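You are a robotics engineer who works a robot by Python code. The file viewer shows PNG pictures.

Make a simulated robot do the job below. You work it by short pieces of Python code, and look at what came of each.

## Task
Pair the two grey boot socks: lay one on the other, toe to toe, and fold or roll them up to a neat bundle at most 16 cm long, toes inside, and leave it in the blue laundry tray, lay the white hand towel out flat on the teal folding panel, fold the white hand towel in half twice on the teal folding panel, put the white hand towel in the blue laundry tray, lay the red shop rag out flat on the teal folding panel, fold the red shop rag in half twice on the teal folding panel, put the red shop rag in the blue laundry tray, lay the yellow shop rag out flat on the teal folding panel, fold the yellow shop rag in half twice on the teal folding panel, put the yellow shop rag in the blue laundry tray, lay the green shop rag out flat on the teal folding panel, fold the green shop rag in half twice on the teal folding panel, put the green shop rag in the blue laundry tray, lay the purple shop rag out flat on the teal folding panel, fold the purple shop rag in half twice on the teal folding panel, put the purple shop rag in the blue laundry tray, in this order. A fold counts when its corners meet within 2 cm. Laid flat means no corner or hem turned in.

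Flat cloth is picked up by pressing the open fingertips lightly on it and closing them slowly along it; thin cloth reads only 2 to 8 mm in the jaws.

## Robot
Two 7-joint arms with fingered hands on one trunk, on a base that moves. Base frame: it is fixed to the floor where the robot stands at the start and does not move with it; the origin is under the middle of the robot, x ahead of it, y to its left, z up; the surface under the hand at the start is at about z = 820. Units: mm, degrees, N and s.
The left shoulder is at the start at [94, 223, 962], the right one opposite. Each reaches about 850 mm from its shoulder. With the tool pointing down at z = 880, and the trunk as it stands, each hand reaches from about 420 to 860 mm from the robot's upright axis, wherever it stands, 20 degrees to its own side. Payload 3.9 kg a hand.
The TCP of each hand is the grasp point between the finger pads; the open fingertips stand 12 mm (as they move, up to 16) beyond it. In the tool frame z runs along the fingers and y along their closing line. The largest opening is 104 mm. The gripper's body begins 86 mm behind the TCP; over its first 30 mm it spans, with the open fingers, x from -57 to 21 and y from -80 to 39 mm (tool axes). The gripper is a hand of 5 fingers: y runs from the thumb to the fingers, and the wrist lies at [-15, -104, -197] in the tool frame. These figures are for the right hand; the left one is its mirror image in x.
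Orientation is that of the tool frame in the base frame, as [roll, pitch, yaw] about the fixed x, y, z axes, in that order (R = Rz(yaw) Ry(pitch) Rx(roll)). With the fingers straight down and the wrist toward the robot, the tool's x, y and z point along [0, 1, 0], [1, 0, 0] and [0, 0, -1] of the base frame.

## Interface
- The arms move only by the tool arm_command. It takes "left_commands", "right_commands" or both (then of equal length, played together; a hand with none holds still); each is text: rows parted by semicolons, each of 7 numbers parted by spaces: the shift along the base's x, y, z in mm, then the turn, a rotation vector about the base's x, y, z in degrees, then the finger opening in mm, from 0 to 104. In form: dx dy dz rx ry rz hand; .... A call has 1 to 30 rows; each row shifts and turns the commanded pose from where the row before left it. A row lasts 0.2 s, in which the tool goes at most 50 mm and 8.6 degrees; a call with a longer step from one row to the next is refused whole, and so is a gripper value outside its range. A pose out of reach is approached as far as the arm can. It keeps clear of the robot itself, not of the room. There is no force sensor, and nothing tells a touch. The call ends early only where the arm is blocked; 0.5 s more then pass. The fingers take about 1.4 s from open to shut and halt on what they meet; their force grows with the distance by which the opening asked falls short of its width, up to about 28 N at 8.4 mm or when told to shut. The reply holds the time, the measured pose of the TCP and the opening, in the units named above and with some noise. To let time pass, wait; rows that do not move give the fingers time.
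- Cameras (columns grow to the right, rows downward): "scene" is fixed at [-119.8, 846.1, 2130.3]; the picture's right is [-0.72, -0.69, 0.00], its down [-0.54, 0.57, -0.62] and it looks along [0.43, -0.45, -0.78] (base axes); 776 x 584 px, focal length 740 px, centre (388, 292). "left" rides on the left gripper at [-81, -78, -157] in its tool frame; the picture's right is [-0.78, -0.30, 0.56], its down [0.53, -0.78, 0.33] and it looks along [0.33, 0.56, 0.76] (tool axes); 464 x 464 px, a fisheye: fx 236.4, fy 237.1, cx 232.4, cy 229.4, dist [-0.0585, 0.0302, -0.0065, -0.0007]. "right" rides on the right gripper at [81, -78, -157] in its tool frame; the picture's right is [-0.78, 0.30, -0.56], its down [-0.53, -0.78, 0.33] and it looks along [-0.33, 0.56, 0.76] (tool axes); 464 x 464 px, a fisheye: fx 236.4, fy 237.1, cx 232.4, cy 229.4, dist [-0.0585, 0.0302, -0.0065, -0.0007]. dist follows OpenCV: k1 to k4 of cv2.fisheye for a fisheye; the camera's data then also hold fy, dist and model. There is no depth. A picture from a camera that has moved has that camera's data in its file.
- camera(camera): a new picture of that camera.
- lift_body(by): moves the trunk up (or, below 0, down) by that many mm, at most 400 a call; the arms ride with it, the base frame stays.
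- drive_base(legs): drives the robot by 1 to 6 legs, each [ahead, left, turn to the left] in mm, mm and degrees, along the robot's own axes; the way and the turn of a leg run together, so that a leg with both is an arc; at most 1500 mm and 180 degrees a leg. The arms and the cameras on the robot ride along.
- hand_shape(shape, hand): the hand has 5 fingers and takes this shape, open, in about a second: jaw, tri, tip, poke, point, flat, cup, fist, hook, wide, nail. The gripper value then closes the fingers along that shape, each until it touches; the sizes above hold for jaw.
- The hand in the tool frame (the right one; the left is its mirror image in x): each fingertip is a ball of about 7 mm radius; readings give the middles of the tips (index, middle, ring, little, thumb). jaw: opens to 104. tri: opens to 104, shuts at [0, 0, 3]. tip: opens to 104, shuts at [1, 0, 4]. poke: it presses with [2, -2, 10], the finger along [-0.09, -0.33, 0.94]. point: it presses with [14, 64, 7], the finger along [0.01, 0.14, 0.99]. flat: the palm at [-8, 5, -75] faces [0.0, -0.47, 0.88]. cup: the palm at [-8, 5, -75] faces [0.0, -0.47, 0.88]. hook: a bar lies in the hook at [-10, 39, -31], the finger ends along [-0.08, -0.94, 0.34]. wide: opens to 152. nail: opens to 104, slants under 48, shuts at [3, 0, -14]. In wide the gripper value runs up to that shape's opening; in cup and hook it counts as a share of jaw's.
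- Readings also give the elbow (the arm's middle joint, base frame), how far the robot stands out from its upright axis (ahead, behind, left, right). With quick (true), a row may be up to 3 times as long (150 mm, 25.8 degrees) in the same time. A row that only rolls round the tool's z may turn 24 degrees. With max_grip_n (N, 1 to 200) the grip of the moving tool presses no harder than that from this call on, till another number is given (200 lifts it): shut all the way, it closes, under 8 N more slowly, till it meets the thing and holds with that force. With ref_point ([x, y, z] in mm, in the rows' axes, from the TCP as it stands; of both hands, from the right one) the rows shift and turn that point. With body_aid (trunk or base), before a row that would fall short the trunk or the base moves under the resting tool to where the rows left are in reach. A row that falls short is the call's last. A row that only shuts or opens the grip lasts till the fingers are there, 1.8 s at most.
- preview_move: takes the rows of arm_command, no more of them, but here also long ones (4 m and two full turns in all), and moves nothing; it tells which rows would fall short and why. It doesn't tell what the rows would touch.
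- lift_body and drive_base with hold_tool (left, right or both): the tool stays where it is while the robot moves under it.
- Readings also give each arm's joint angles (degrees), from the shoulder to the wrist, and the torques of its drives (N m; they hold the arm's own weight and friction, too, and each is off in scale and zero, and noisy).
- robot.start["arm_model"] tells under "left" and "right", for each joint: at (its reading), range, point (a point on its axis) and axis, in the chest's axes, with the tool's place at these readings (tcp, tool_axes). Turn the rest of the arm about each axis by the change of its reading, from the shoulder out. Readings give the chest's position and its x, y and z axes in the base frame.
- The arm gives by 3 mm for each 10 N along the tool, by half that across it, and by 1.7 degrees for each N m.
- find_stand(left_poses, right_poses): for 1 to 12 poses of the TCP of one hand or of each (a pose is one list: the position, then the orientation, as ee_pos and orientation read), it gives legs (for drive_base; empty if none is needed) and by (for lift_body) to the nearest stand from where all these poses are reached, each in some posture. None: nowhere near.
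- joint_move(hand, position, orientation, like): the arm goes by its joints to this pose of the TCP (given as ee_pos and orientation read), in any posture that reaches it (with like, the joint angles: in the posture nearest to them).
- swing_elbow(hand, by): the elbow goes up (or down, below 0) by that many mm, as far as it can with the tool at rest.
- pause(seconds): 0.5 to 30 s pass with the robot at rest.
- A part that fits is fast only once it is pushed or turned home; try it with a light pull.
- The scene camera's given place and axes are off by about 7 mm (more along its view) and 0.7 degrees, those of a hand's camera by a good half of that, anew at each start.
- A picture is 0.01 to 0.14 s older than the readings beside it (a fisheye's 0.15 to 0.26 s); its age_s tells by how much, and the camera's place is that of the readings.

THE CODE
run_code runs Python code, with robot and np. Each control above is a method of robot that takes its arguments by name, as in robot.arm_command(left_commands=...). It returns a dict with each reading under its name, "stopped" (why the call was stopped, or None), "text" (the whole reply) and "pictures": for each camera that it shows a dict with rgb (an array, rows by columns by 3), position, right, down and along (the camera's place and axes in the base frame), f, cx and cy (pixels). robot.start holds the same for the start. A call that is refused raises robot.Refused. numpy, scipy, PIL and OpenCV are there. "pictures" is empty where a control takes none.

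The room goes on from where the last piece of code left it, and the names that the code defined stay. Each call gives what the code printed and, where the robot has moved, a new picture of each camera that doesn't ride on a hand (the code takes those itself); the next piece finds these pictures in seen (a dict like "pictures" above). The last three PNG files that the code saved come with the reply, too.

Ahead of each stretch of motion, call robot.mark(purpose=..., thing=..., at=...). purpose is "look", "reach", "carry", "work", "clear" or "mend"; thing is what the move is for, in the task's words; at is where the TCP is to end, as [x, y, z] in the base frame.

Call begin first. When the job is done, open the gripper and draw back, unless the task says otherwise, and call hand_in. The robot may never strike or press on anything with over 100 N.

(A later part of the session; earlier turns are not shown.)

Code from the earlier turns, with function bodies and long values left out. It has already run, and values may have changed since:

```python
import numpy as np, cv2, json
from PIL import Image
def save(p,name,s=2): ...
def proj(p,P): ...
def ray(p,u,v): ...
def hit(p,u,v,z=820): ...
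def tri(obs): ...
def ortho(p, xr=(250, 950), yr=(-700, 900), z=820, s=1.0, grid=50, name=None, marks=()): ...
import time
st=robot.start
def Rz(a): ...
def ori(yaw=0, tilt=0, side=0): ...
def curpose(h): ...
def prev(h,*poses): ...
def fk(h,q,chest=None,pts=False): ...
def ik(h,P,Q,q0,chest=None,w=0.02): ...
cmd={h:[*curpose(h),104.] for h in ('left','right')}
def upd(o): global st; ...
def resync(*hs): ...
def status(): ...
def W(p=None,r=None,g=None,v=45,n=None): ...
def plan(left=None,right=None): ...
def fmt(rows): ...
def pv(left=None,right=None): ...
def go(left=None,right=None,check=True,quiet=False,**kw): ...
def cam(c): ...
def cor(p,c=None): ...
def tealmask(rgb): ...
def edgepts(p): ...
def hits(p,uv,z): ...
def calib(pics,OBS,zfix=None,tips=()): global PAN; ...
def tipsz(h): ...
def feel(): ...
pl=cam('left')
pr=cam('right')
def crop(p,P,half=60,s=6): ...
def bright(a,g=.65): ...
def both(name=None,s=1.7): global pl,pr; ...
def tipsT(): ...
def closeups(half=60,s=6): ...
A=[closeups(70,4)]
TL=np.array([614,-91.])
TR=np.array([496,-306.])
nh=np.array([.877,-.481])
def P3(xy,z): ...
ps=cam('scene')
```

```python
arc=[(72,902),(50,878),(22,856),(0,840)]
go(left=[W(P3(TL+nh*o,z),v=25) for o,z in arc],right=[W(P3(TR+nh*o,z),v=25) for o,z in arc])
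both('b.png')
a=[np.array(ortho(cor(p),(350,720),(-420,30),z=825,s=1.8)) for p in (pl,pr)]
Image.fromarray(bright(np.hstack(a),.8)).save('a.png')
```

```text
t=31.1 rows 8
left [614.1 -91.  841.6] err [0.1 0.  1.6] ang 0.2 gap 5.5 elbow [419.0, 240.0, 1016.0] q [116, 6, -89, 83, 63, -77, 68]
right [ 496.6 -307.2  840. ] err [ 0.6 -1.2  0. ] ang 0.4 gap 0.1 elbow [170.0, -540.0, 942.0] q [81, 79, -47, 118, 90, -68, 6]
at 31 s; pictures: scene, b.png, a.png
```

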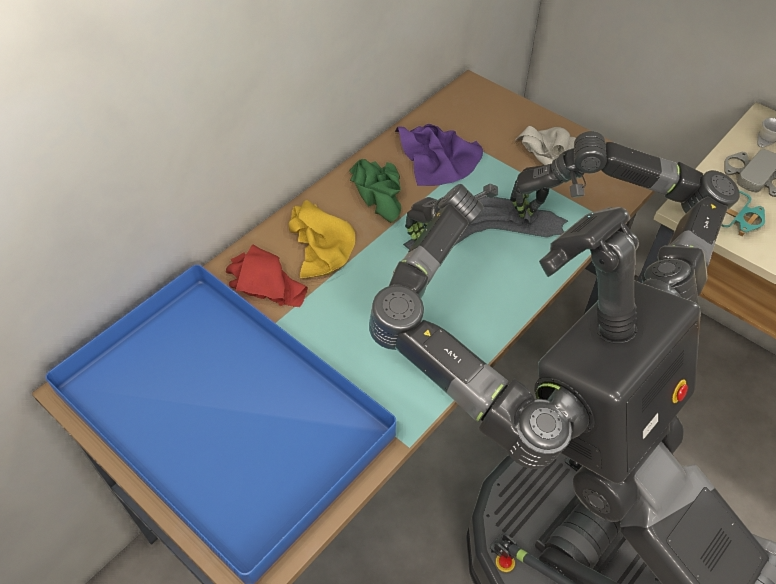

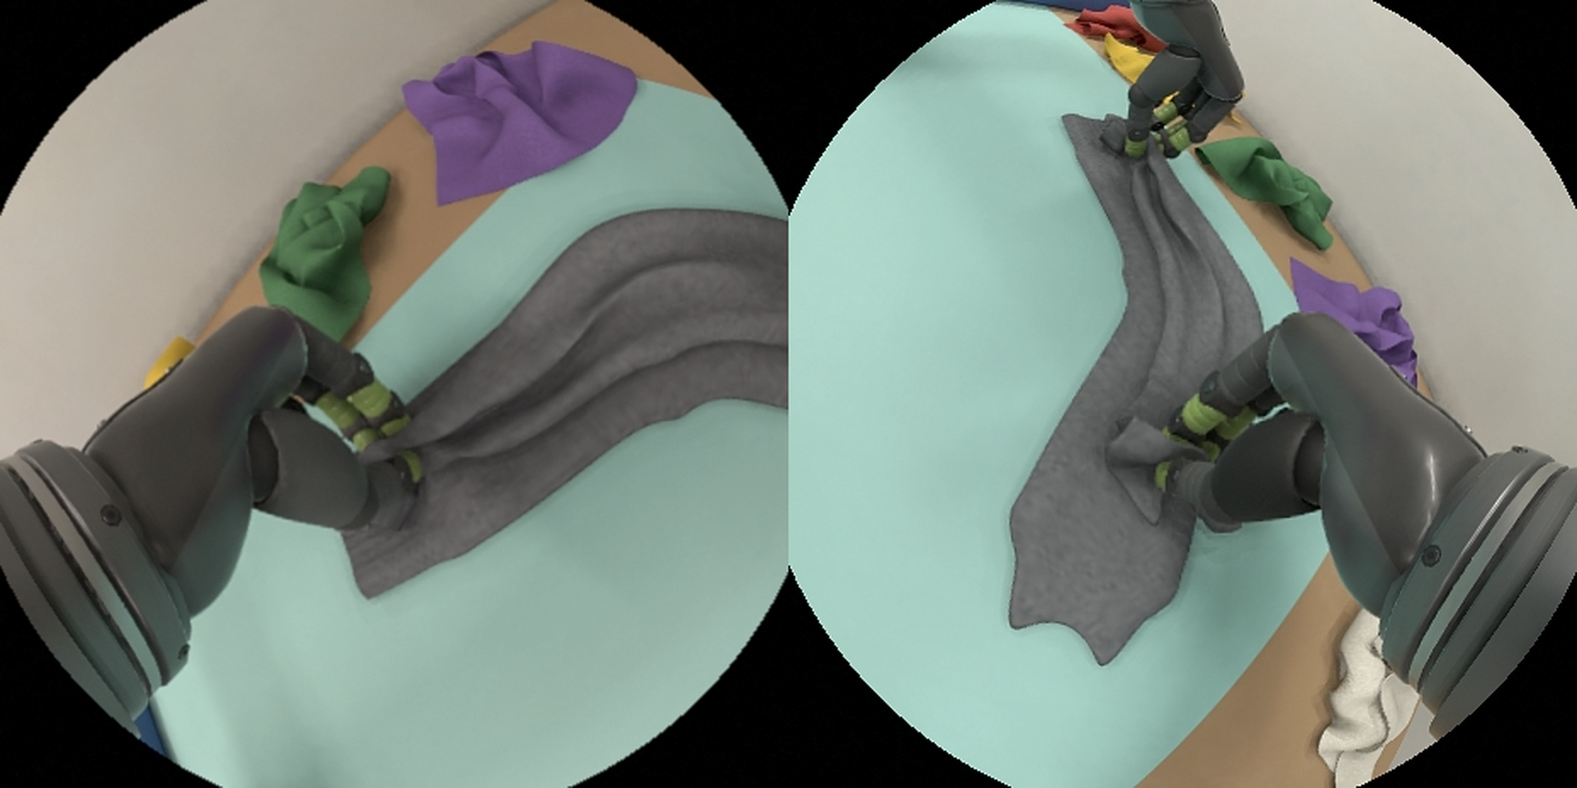

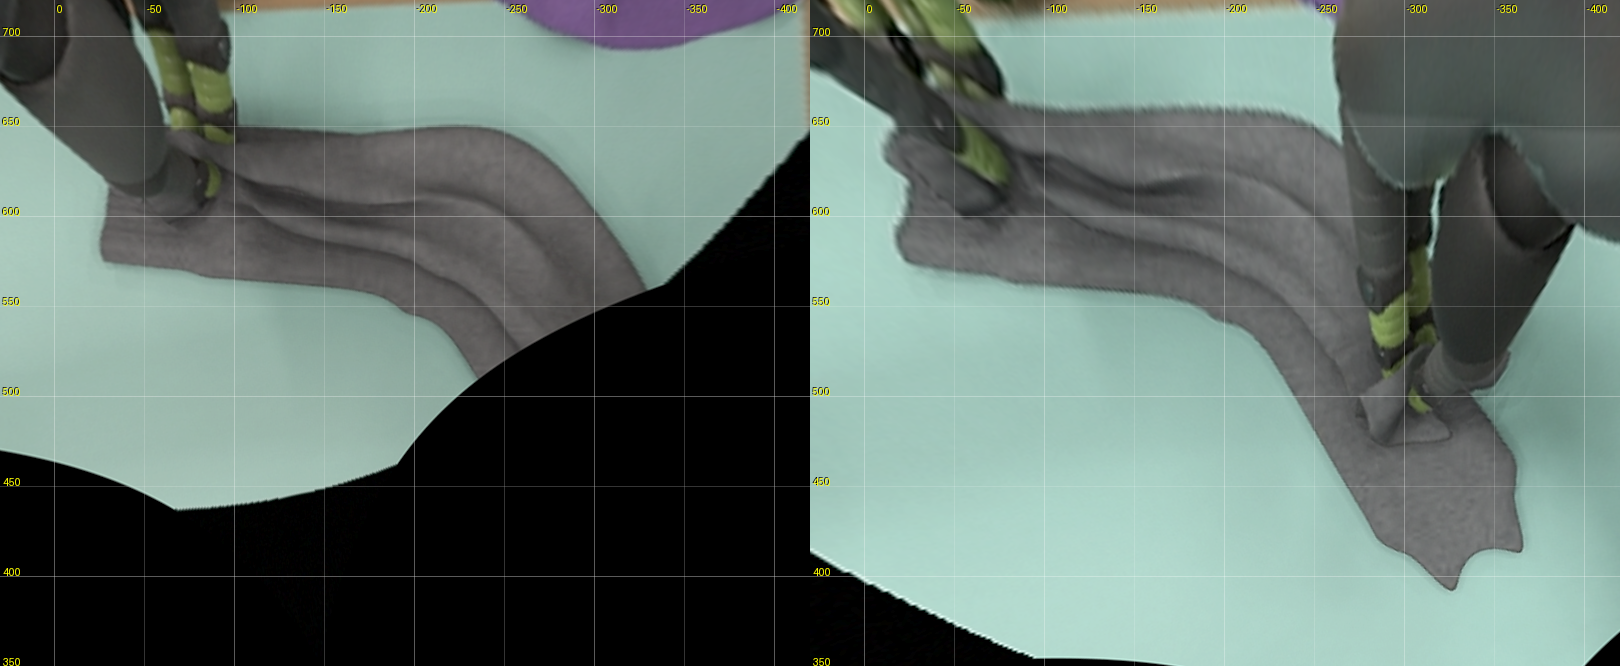

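```python
ax=np.array([.857,.515]);TR=np.array([479,-304.]);TL=np.array([602,-87.])
go(left=[W(P3(TL,843),v=10),W(P3(TL,834)),W(g=56,n=6)],right=[W(P3(TR,843),v=10),W(P3(TR,835)),W(P3(TR-ax*26,835),g=60,n=6)]);feel()
both('b.png')
robot.mark(purpose='clear',thing='grey boot sock',at=[590,-60,900])
go(left=[W(P3(TL,860)),W([580,-20,930],ori(-30,2))],right=[W(P3(TR-ax*26,860)),W(P3(TR-ax*30,900))])
both('c.png')
a=[np.array(ortho(cor(p),(350,720),(-420,30),z=825,s=1.8)) for p in (pl,pr)]
Image.fromarray(bright(np.hstack(a),.8)).save('a.png')
```

```text
t=34.1 rows 9
left [599.9 -87.2 837.1] err [-2.1 -0.2  3.1] ang 0.2 gap 57.2 elbow [418.0, 249.0, 1019.0] q [117, 7, -90, 86, 63, -78, 70]
right [ 457.3 -317.7  836.1] err [ 0.6 -0.3  1.1] ang 0.4 gap 37.4 elbow [124.0, -550.0, 962.0] q [78, 88, -46, 124, 95, -63, 4]
left cmdz 834.0 z 837.1 tips [827.  826.8 830.  843.5 825.3] gap 57.2 tq [15.96, 0.73, 5.63, -0.52, -0.78, 0.26, -0.03]
right cmdz 835.0 z 836.1 tips [826.8 825.8 829.7 841.7 824.8] gap 37.4 tq [5.57, 6.45, 6.55, -0.76, -0.07, 0.74, -0.07]
t=36.5 rows 4
left [580.5 -20.8 929. ] err [ 0.5 -0.8 -1. ] ang 0.3 gap 55.1 elbow [393.0, 327.0, 1045.0] q [121, 22, -80, 94, 77, -76, 45]
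right [ 454.4 -321.1  898.5] err [ 1.1 -1.7 -1.5] ang 0.4 gap 58.5 elbow [143.0, -546.0, 962.0] q [85, 84, -40, 121, 99, -76, 6]
at 37 s; pictures: scene, b.png, c.png, a.png
```

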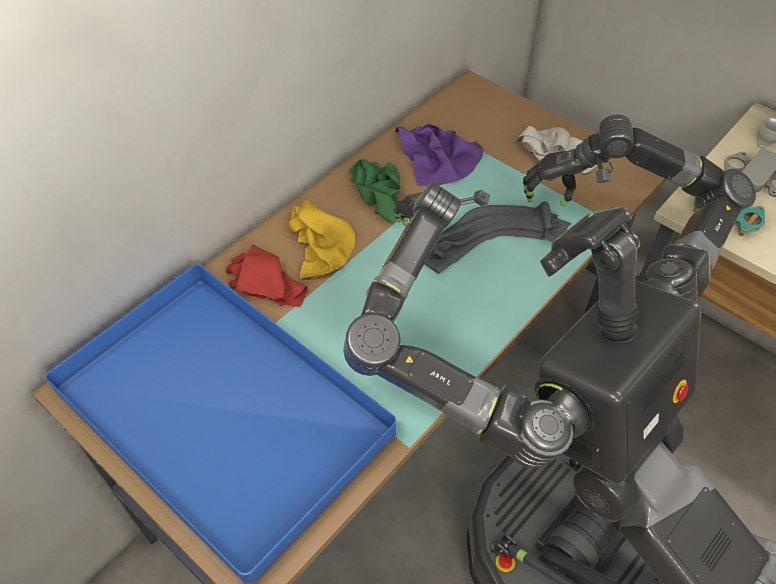

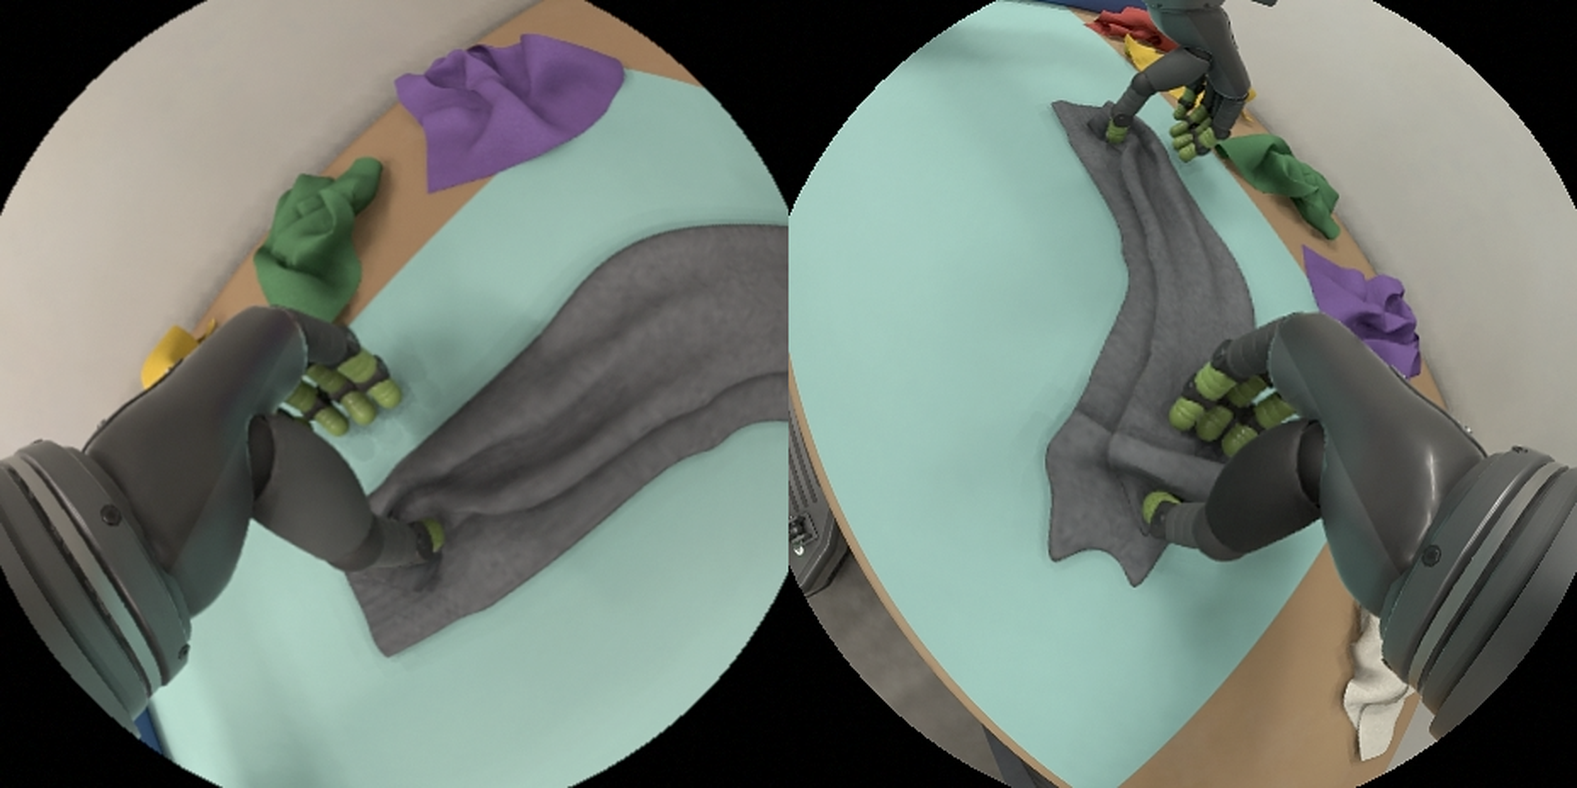

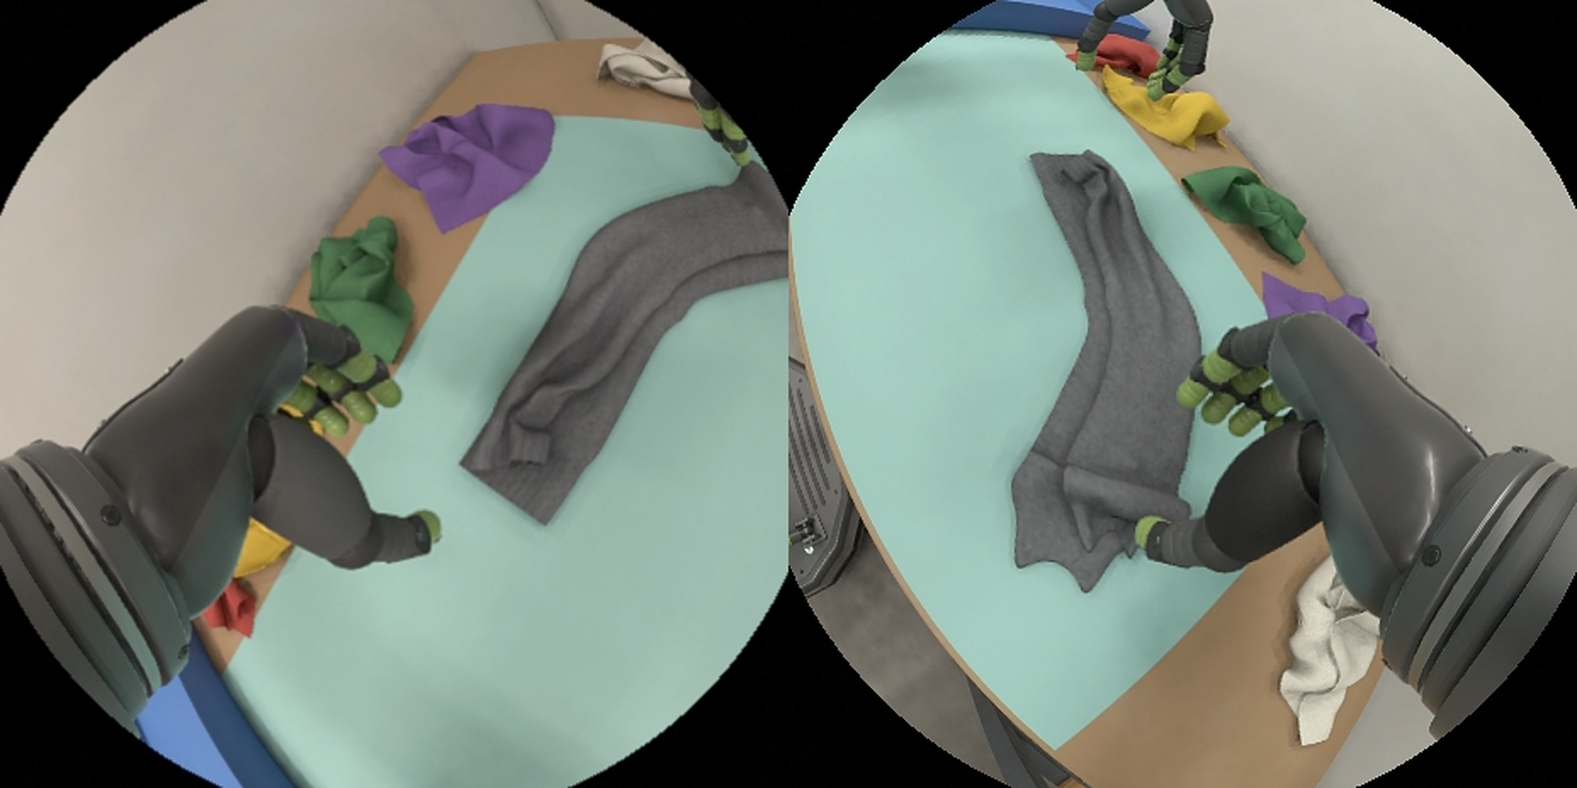

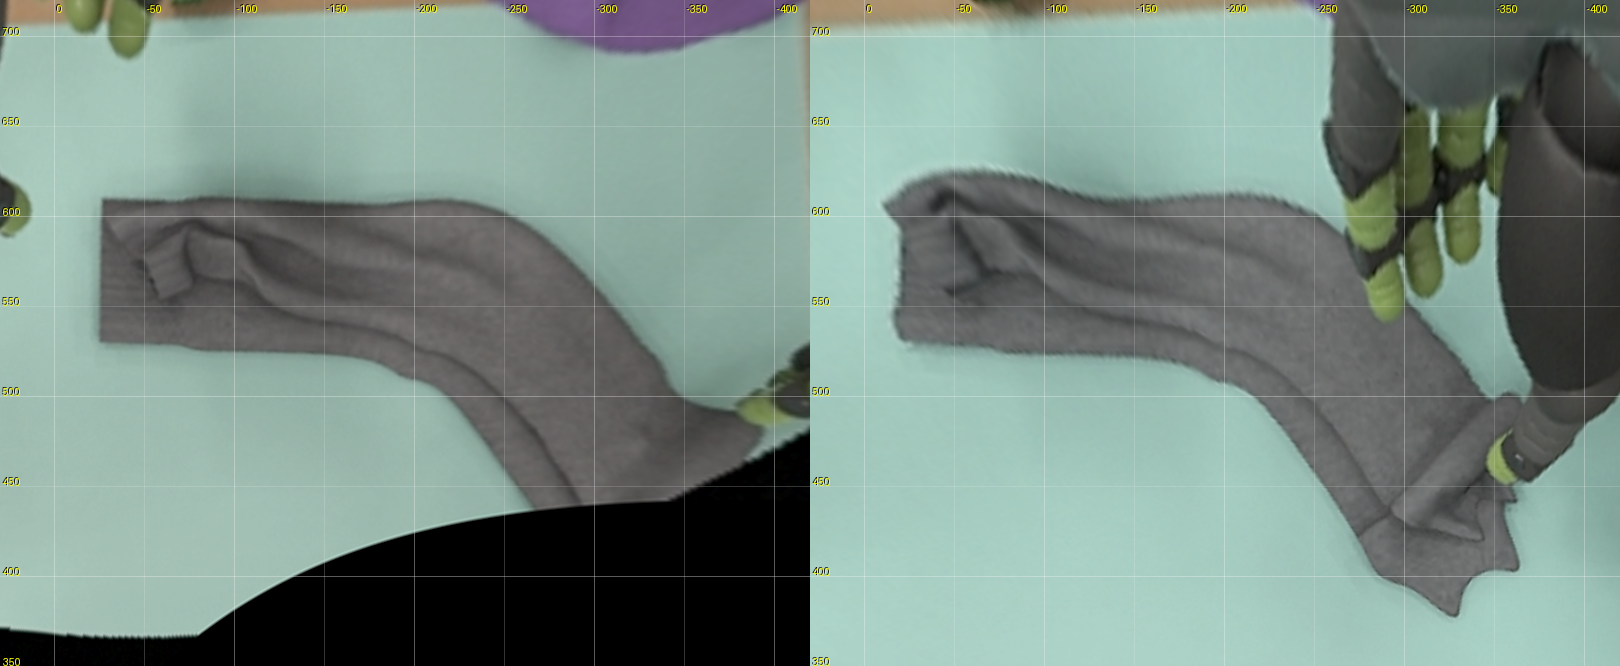

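```python
ps=cam('scene')
a=np.hstack([crop(pl,[575,-70,828],50,8),crop(pr,[575,-70,828],25,16)]);b=np.hstack([crop(pr,[440,-325,828],50,8),crop(ps,[440,-325,828],25,16)])
Image.fromarray(bright(np.vstack([a,b]),.6)).save('a.png')
```

```text
at 37 s; pictures: a.png
```

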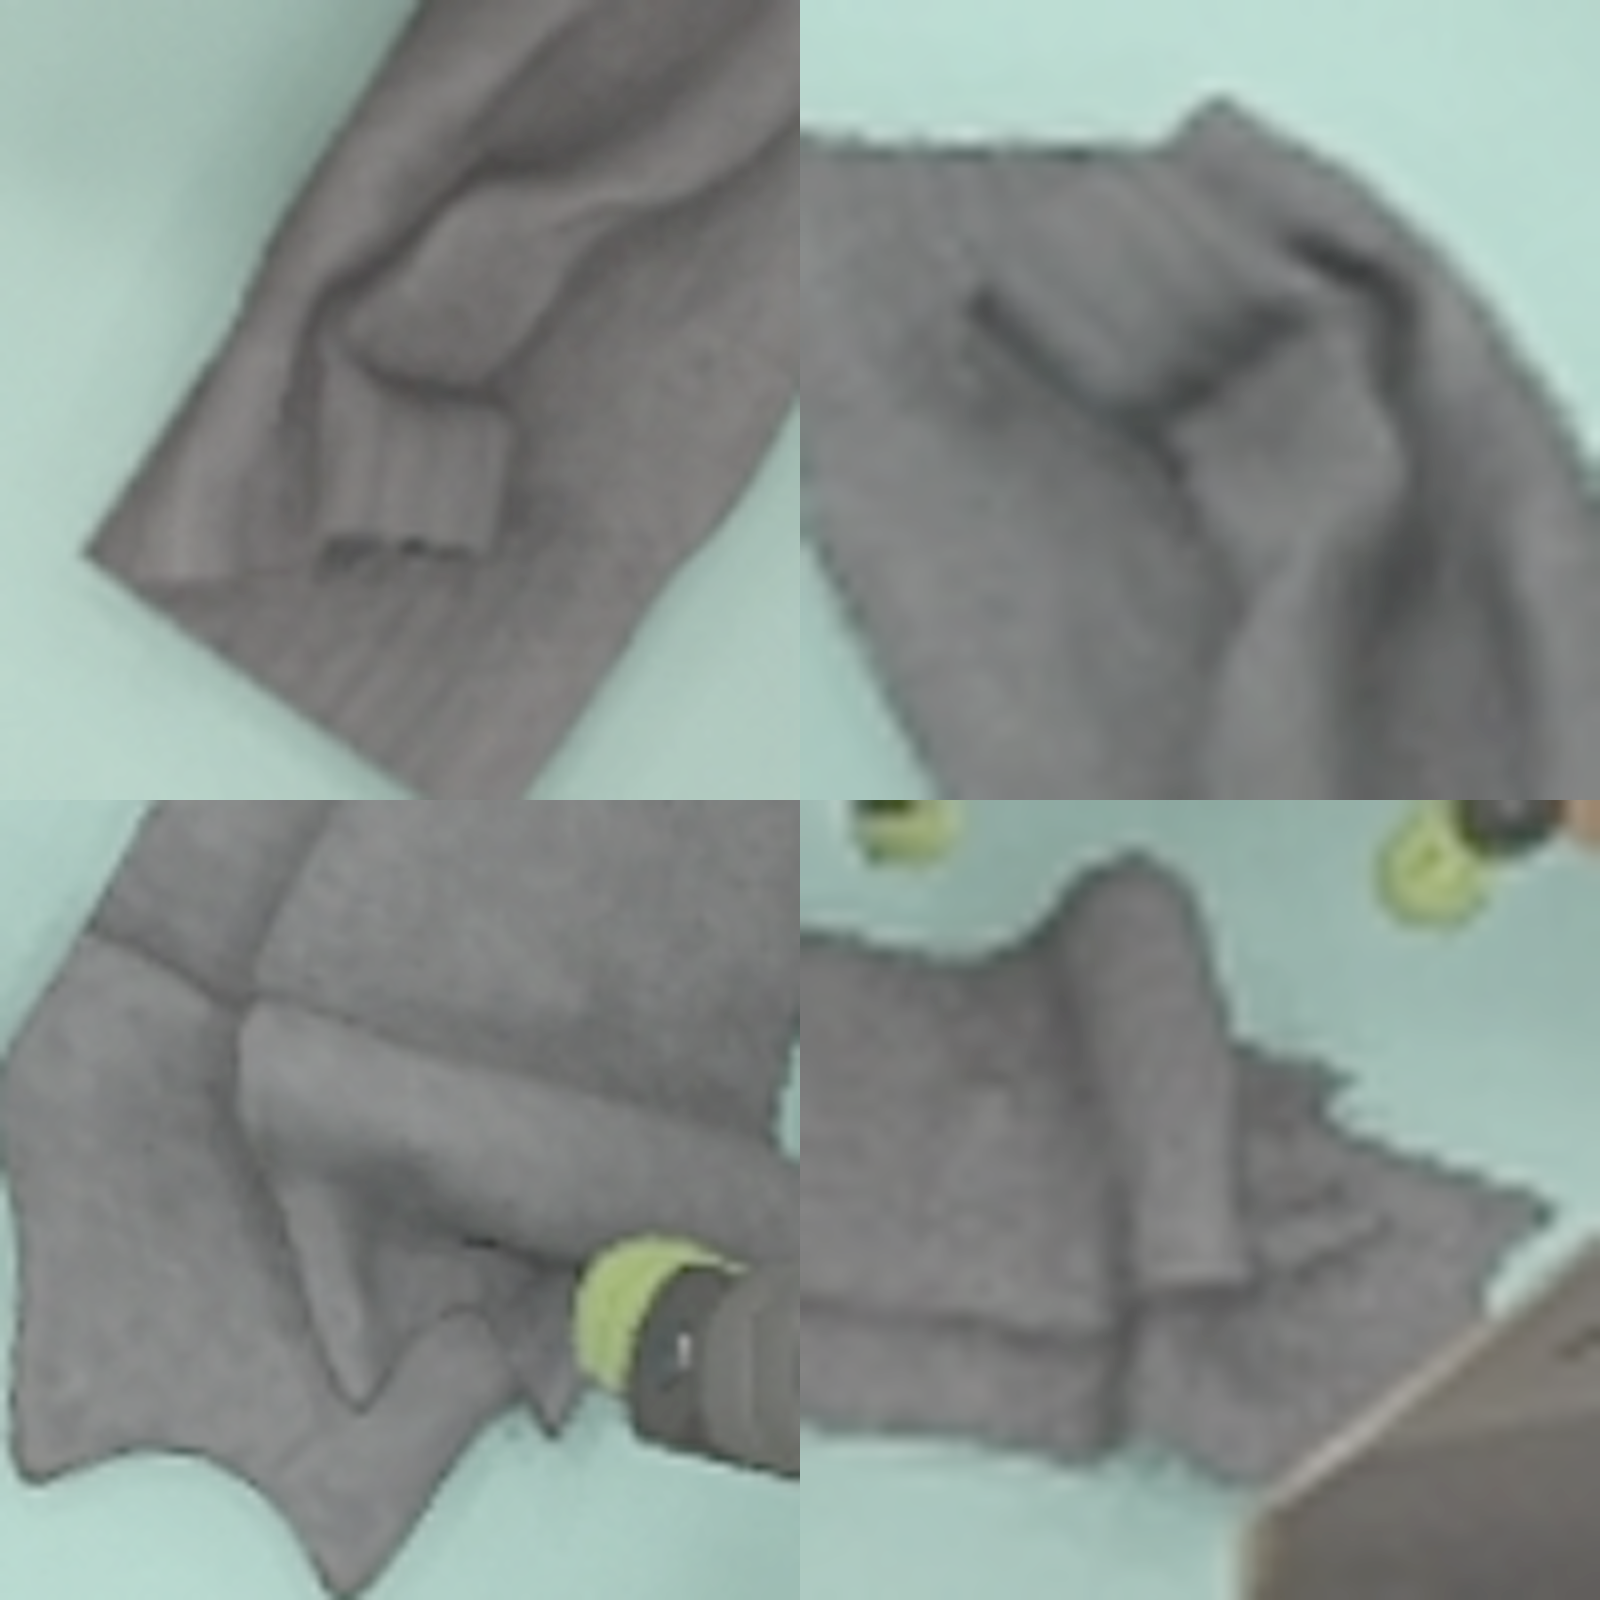

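```python
t0=time.time()
robot.mark(purpose='mend',thing='grey boot socks',at=[392,-352,834])
go(left=[W([565,-215,870],ori(-45,1),24),W([565,-215,833],v=20),W(),W(),W()],
   right=[W([437,-345,870],ori(30,1),8),W([437,-345,846],v=20),W([435,-346,834],v=8),W([395,-354,834],v=8),W([398,-352,875],v=25)])
both('b.png');feel()
a=[np.array(ortho(cor(p),(350,720),(-420,30),z=825,s=1.8)) for p in (pl,pr)]
Image.fromarray(bright(np.hstack(a),.8)).save('a.png'); print(time.time()-t0)
```

```text
t=40.6 rows 17
left [ 564.6 -215.   834.8] err [-0.4  0.   1.8] ang 0.5 gap 17.3 elbow [413.0, 166.0, 1013.0] q [116, -6, -90, 71, 76, -60, 38]
right [ 399.6 -351.5  876.5] err [1.6 0.5 1.5] ang 0.3 gap 8.1 elbow [46.0, -546.0, 999.0] q [83, 103, -46, 128, 107, -65, 0]
left cmdz 833.0 z 834.8 tips [823.8 825.2 828.  839.7 825.2] gap 17.3 tq [13.22, 1.63, 3.77, -0.11, -0.15, -0.06, -0.05]
right cmdz 875.0 z 876.5 tips [865.9 866.5 869.1 882.6 866.4] gap 8.1 tq [2.76, 5.37, 6.86, -2.06, -0.03, 0.71, -0.02]
42.44437909126282
at 41 s; pictures: scene, b.png, a.png
```

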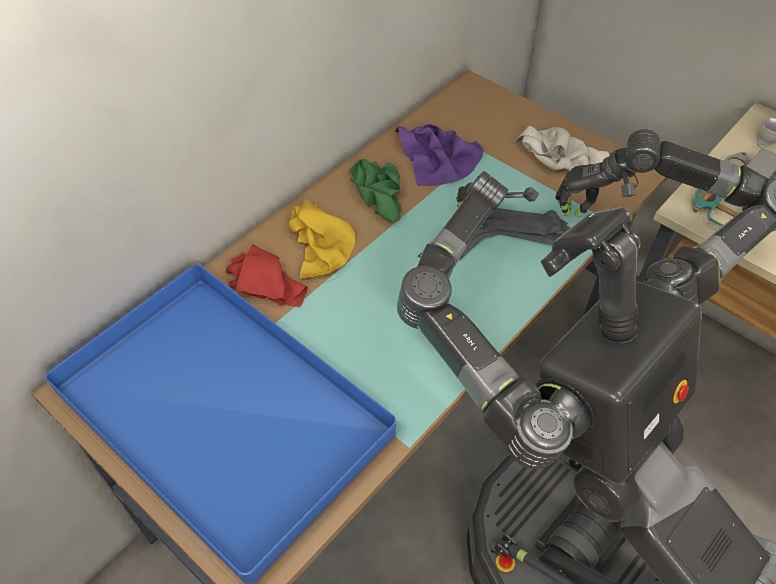

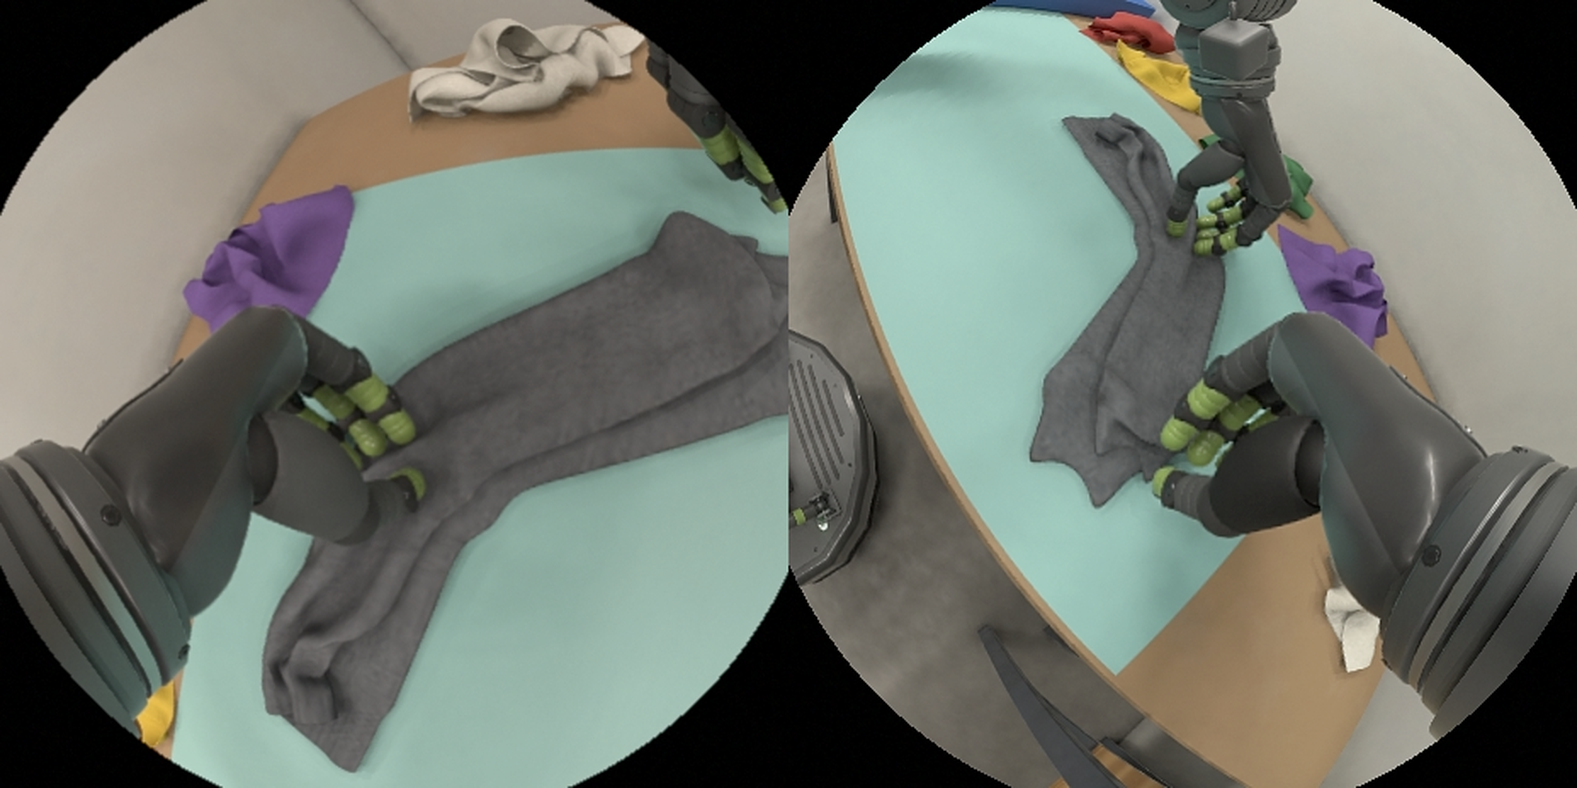

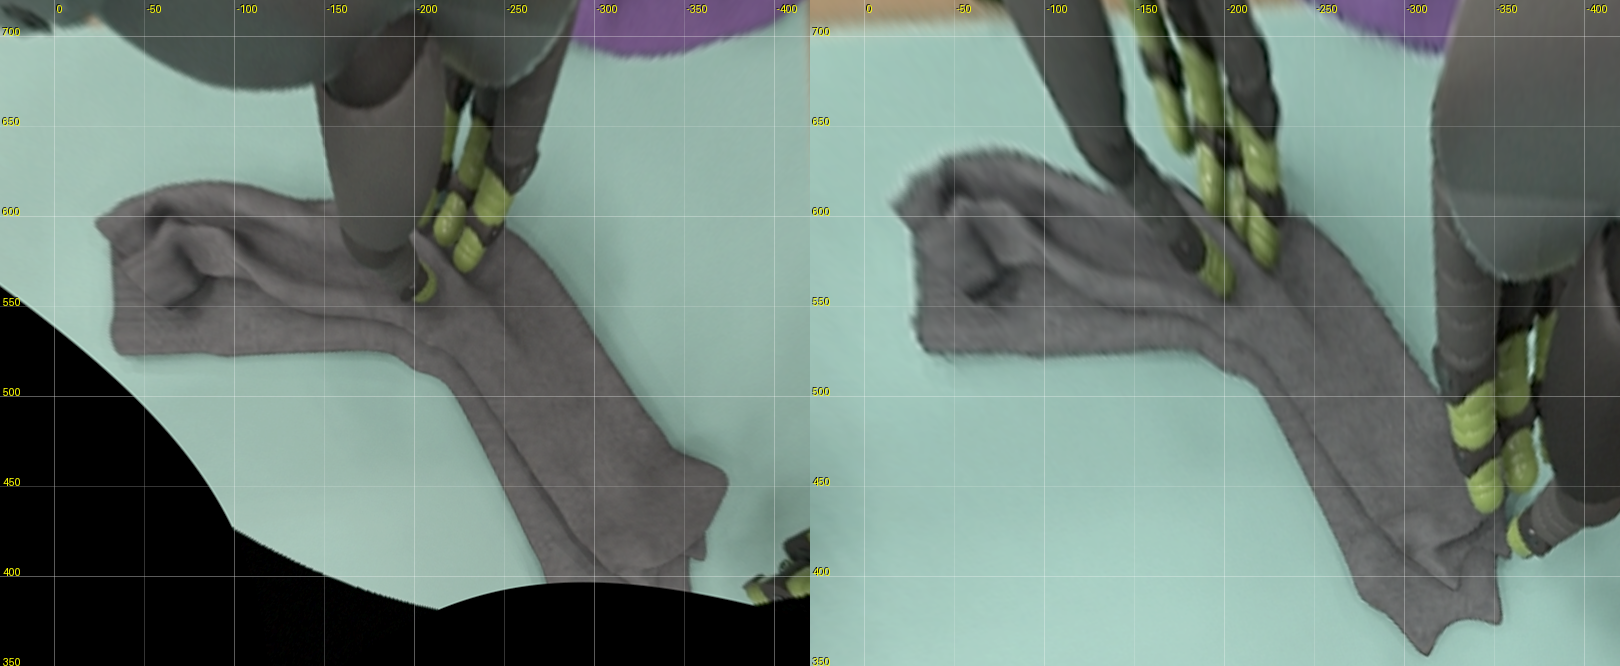

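```python
ps=cam('scene')
a=np.hstack([crop(pr,[410,-330,828],50,8),crop(pl,[440,-335,828],33,12)[:792,:792].copy() if False else cv2.resize(crop(pl,[440,-335,828],40,10),(800,800))])
b=np.hstack([crop(ps,[420,-330,828],25,16),crop(pl,[575,-70,828],50,8)])
Image.fromarray(bright(np.vstack([a,b]),.6)).save('a.png')
```

```text
at 41 s; pictures: a.png
```

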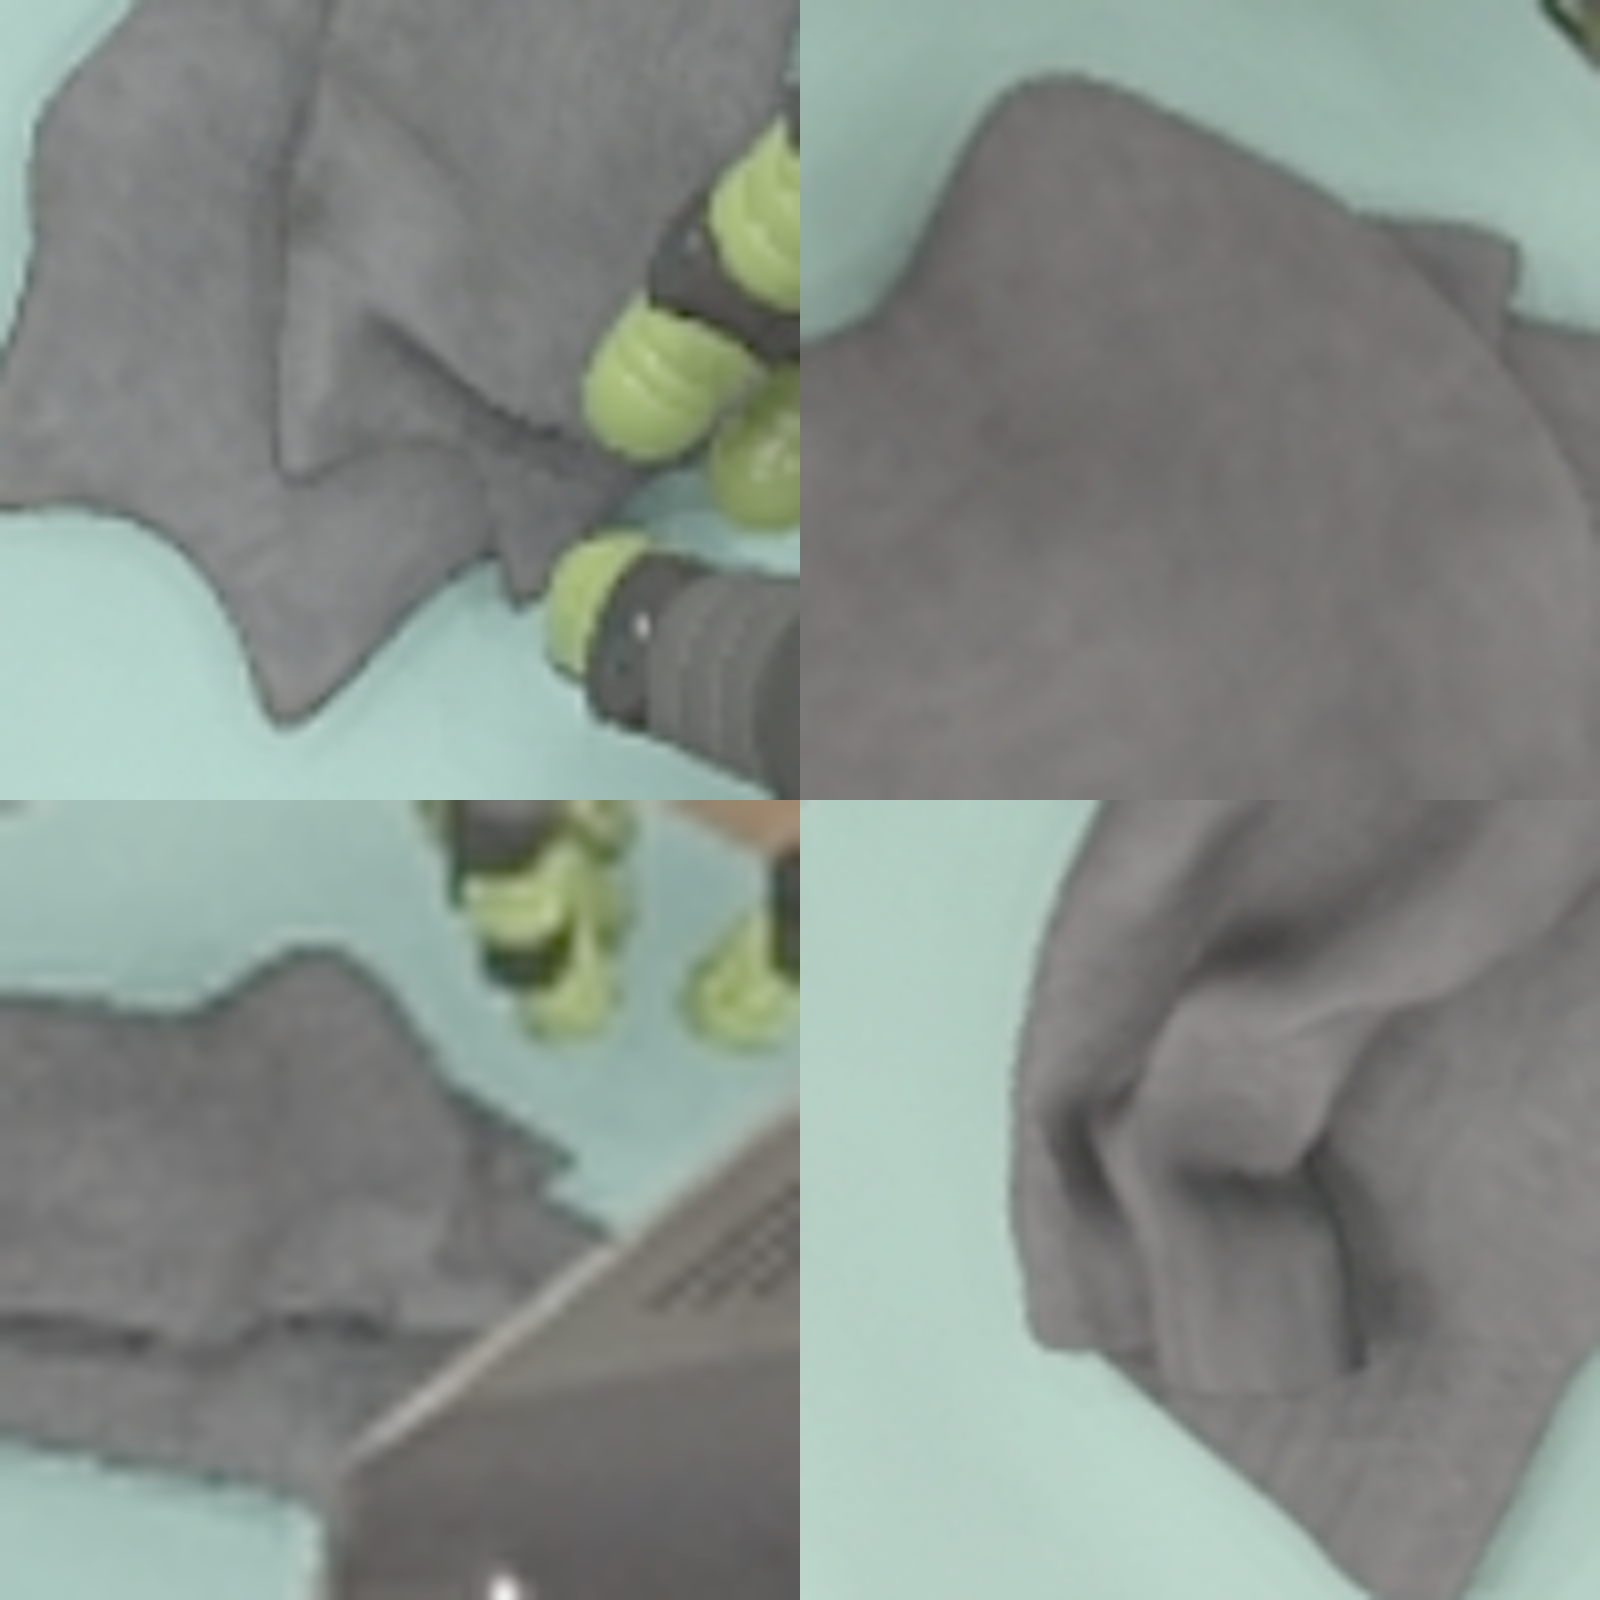

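```python
def ouv(p,x,y,z=825): 
    q=cor(p);u,v=proj(q,[x,y,z]);return (q,u,v)
def cuv(p,P,half,s,a,b):
    q=cor(p);u,v=proj(q,P);u=int(np.clip(u,half,p['rgb'].shape[1]-half));v=int(np.clip(v,half,p['rgb'].shape[0]-half))
    return (q,u-half+(a+.5)/s-.5,v-half+(b+.5)/s-.5)
print('arch far top',tri([cuv(pl,[440,-335,828],40,10,255,75),cuv(ps,[420,-330,828],25,16,320,150)]))
print('far tip',tri([cuv(pl,[440,-335,828],40,10,715,245),cuv(ps,[420,-330,828],25,16,578,362),cuv(pr,[410,-330,828],50,8,520,610)]))
print('near tip',hit(*cuv(pr,[410,-330,828],50,8,295,482),826))
print('cuff near corner',tri([cuv(pl,[575,-70,828],50,8,560,570),ouv(pr,553,-58)]))
print('cuff far corner',tri([ouv(pl,596,-23),ouv(pr,606,-14)]))
print('cuff ridge',tri([ouv(pl,605,-58),ouv(pr,612,-42)]))
```

```text
arch far top (array([ 453.2, -344.4,  853. ]), [1.5, 1.5])
far tip (array([ 409.7, -358.8,  826.3]), [0.8, 1.1, 0.4])
near tip [ 392.44111578 -330.2417702   826.        ]
cuff near corner (array([543.8, -68.6, 832. ]), [1.1, 1.1])
cuff far corner (array([583.9, -37.3, 839.1]), [1.4, 1.4])
cuff ridge (array([590.7, -66.4, 839. ]), [4.5, 4.5])
at 41 s; pictures: none, as the robot has not moved
```

```python
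robot.mark(purpose='mend',thing='grey boot socks',at=[436,-329,843])
go(right=[W([436,-329,872],ori(35,1),52,n=3),W([436,-329,842],v=15),W(g=0,n=5),W(n=1),W([434,-322,880],v=15),W([418,-302,866],v=12)])
both('b.png');feel();tipsT()
a=[np.array(ortho(cor(p),(330,700),(-420,30),z=825,s=1.8)) for p in (pl,pr)]
Image.fromarray(bright(np.hstack(a),.8)).save('a.png')
```

```text
t=46.7 rows 17
left [ 564.6 -214.9  834.8] err [-0.4  0.1  1.8] ang 0.5 gap 17.4 elbow [414.0, 166.0, 1016.0] q [116, -6, -90, 71, 76, -60, 38]
right [ 419.5 -302.   865.4] err [ 1.5  0.  -0.6] ang 0.5 gap 2.1 elbow [105.0, -550.0, 973.0] q [80, 91, -42, 130, 100, -68, 6]
left cmdz 833.0 z 834.8 tips [824.7 825.2 828.  839.7 826.2] gap 17.4 tq [13.67, 1.33, 3.54, -0.24, -0.21, -0.06, -0.06]
right cmdz 866.0 z 865.4 tips [854.1 855.6 858.6 870.7 857.6] gap 2.1 tq [4.71, 6.06, 6.94, -2.13, 0.05, 0.64, -0.15]
[[-5.9, 13.8, 3.5], [11.2, 16.6, 3.0], [26.9, 9.9, 0.0], [41.6, 11.9, -11.7], [-0.2, -14.8, 1.2]] [[5.9, 8.0, 4.5], [-11.0, 6.8, 2.9], [-27.6, 3.3, -0.3], [-43.0, 4.2, -12.4], [0.2, -4.8, 0.7]]
at 47 s; pictures: scene, b.png, a.png
```

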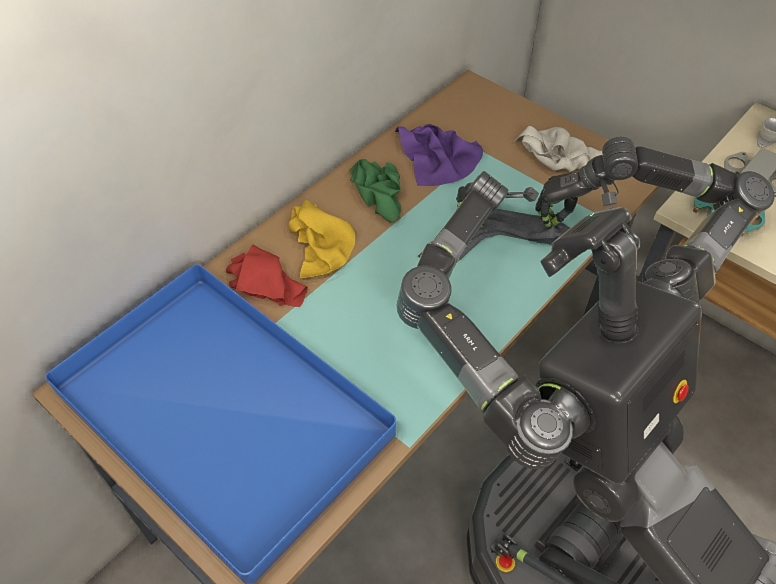

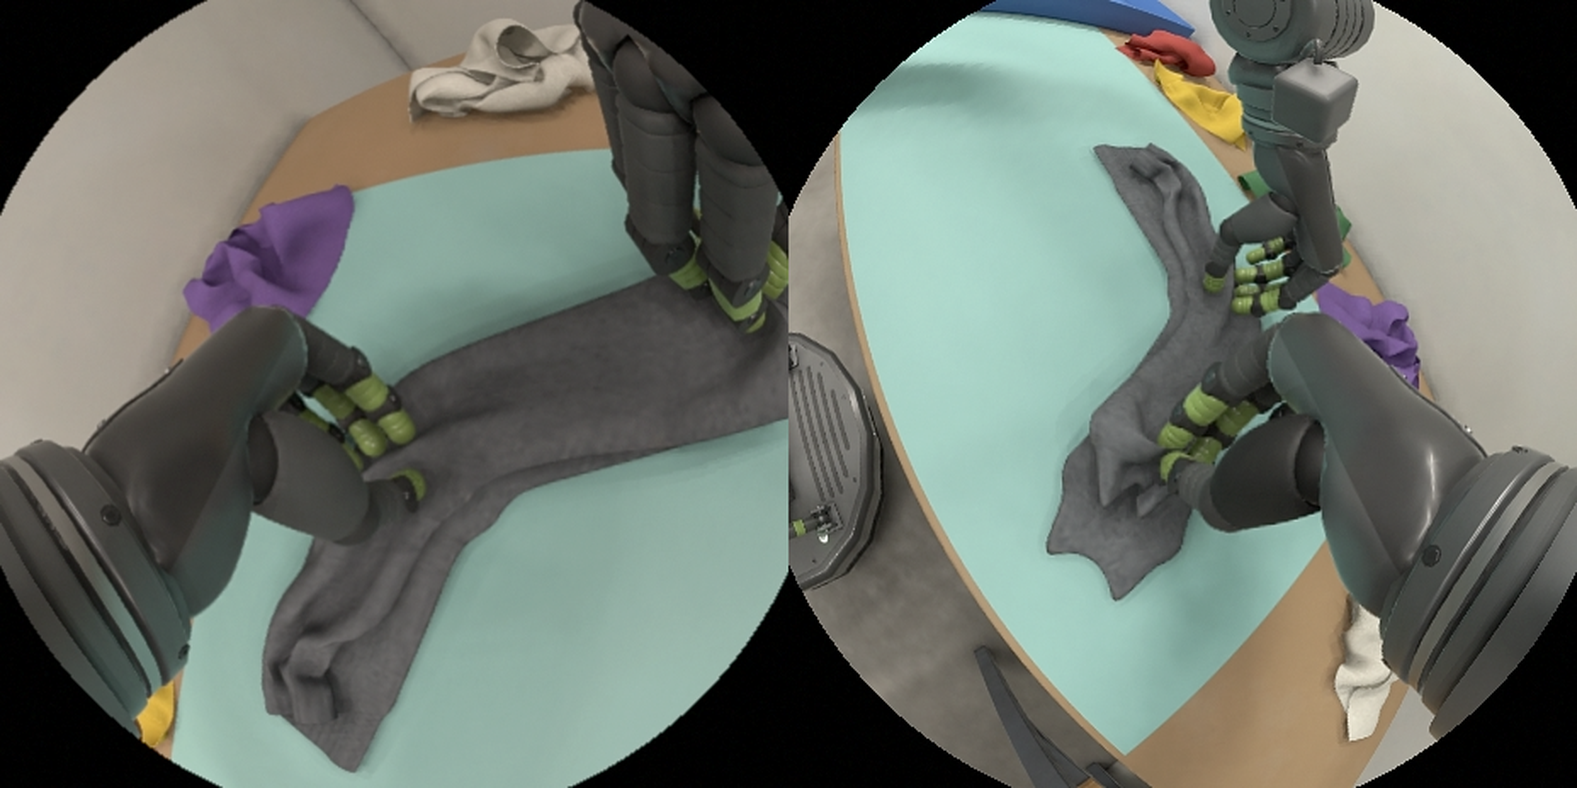

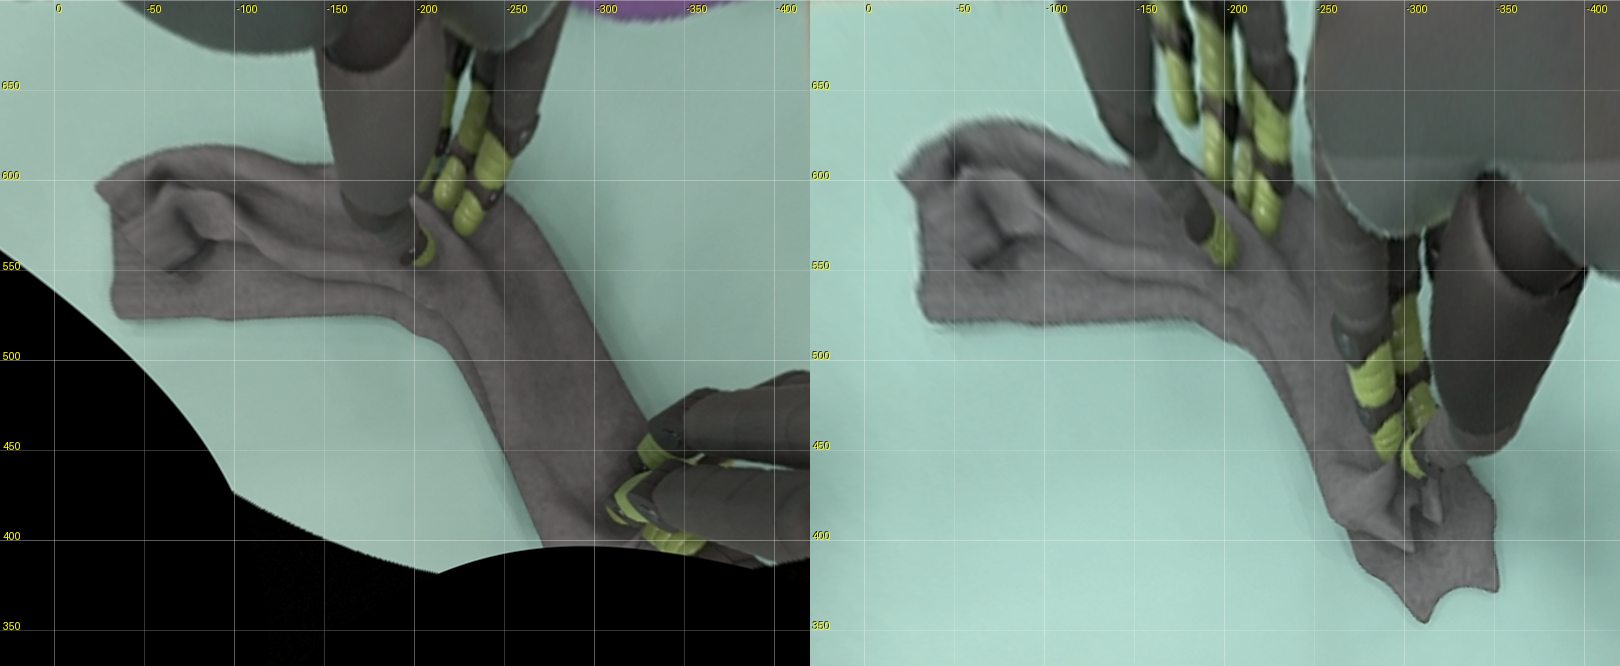

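```python
go(right=[W([412,-305,874],v=10),W(g=60,n=2),W([420,-305,915],v=25)])
both('b.png')
a=[np.array(ortho(cor(p),(330,700),(-420,30),z=825,s=1.8)) for p in (pl,pr)]
Image.fromarray(bright(np.hstack(a),.8)).save('a.png')
```

```text
t=49.6 rows 6
left [ 564.6 -214.9  834.8] err [-0.4  0.1  1.8] ang 0.5 gap 17.4 elbow [414.0, 166.0, 1016.0] q [116, -6, -90, 71, 76, -60, 38]
right [ 420.3 -303.7  917.2] err [0.3 1.3 2.2] ang 0.6 gap 58.9 elbow [135.0, -548.0, 965.0] q [86, 85, -35, 125, 104, -81, 8]
at 50 s; pictures: scene, b.png, a.png
```

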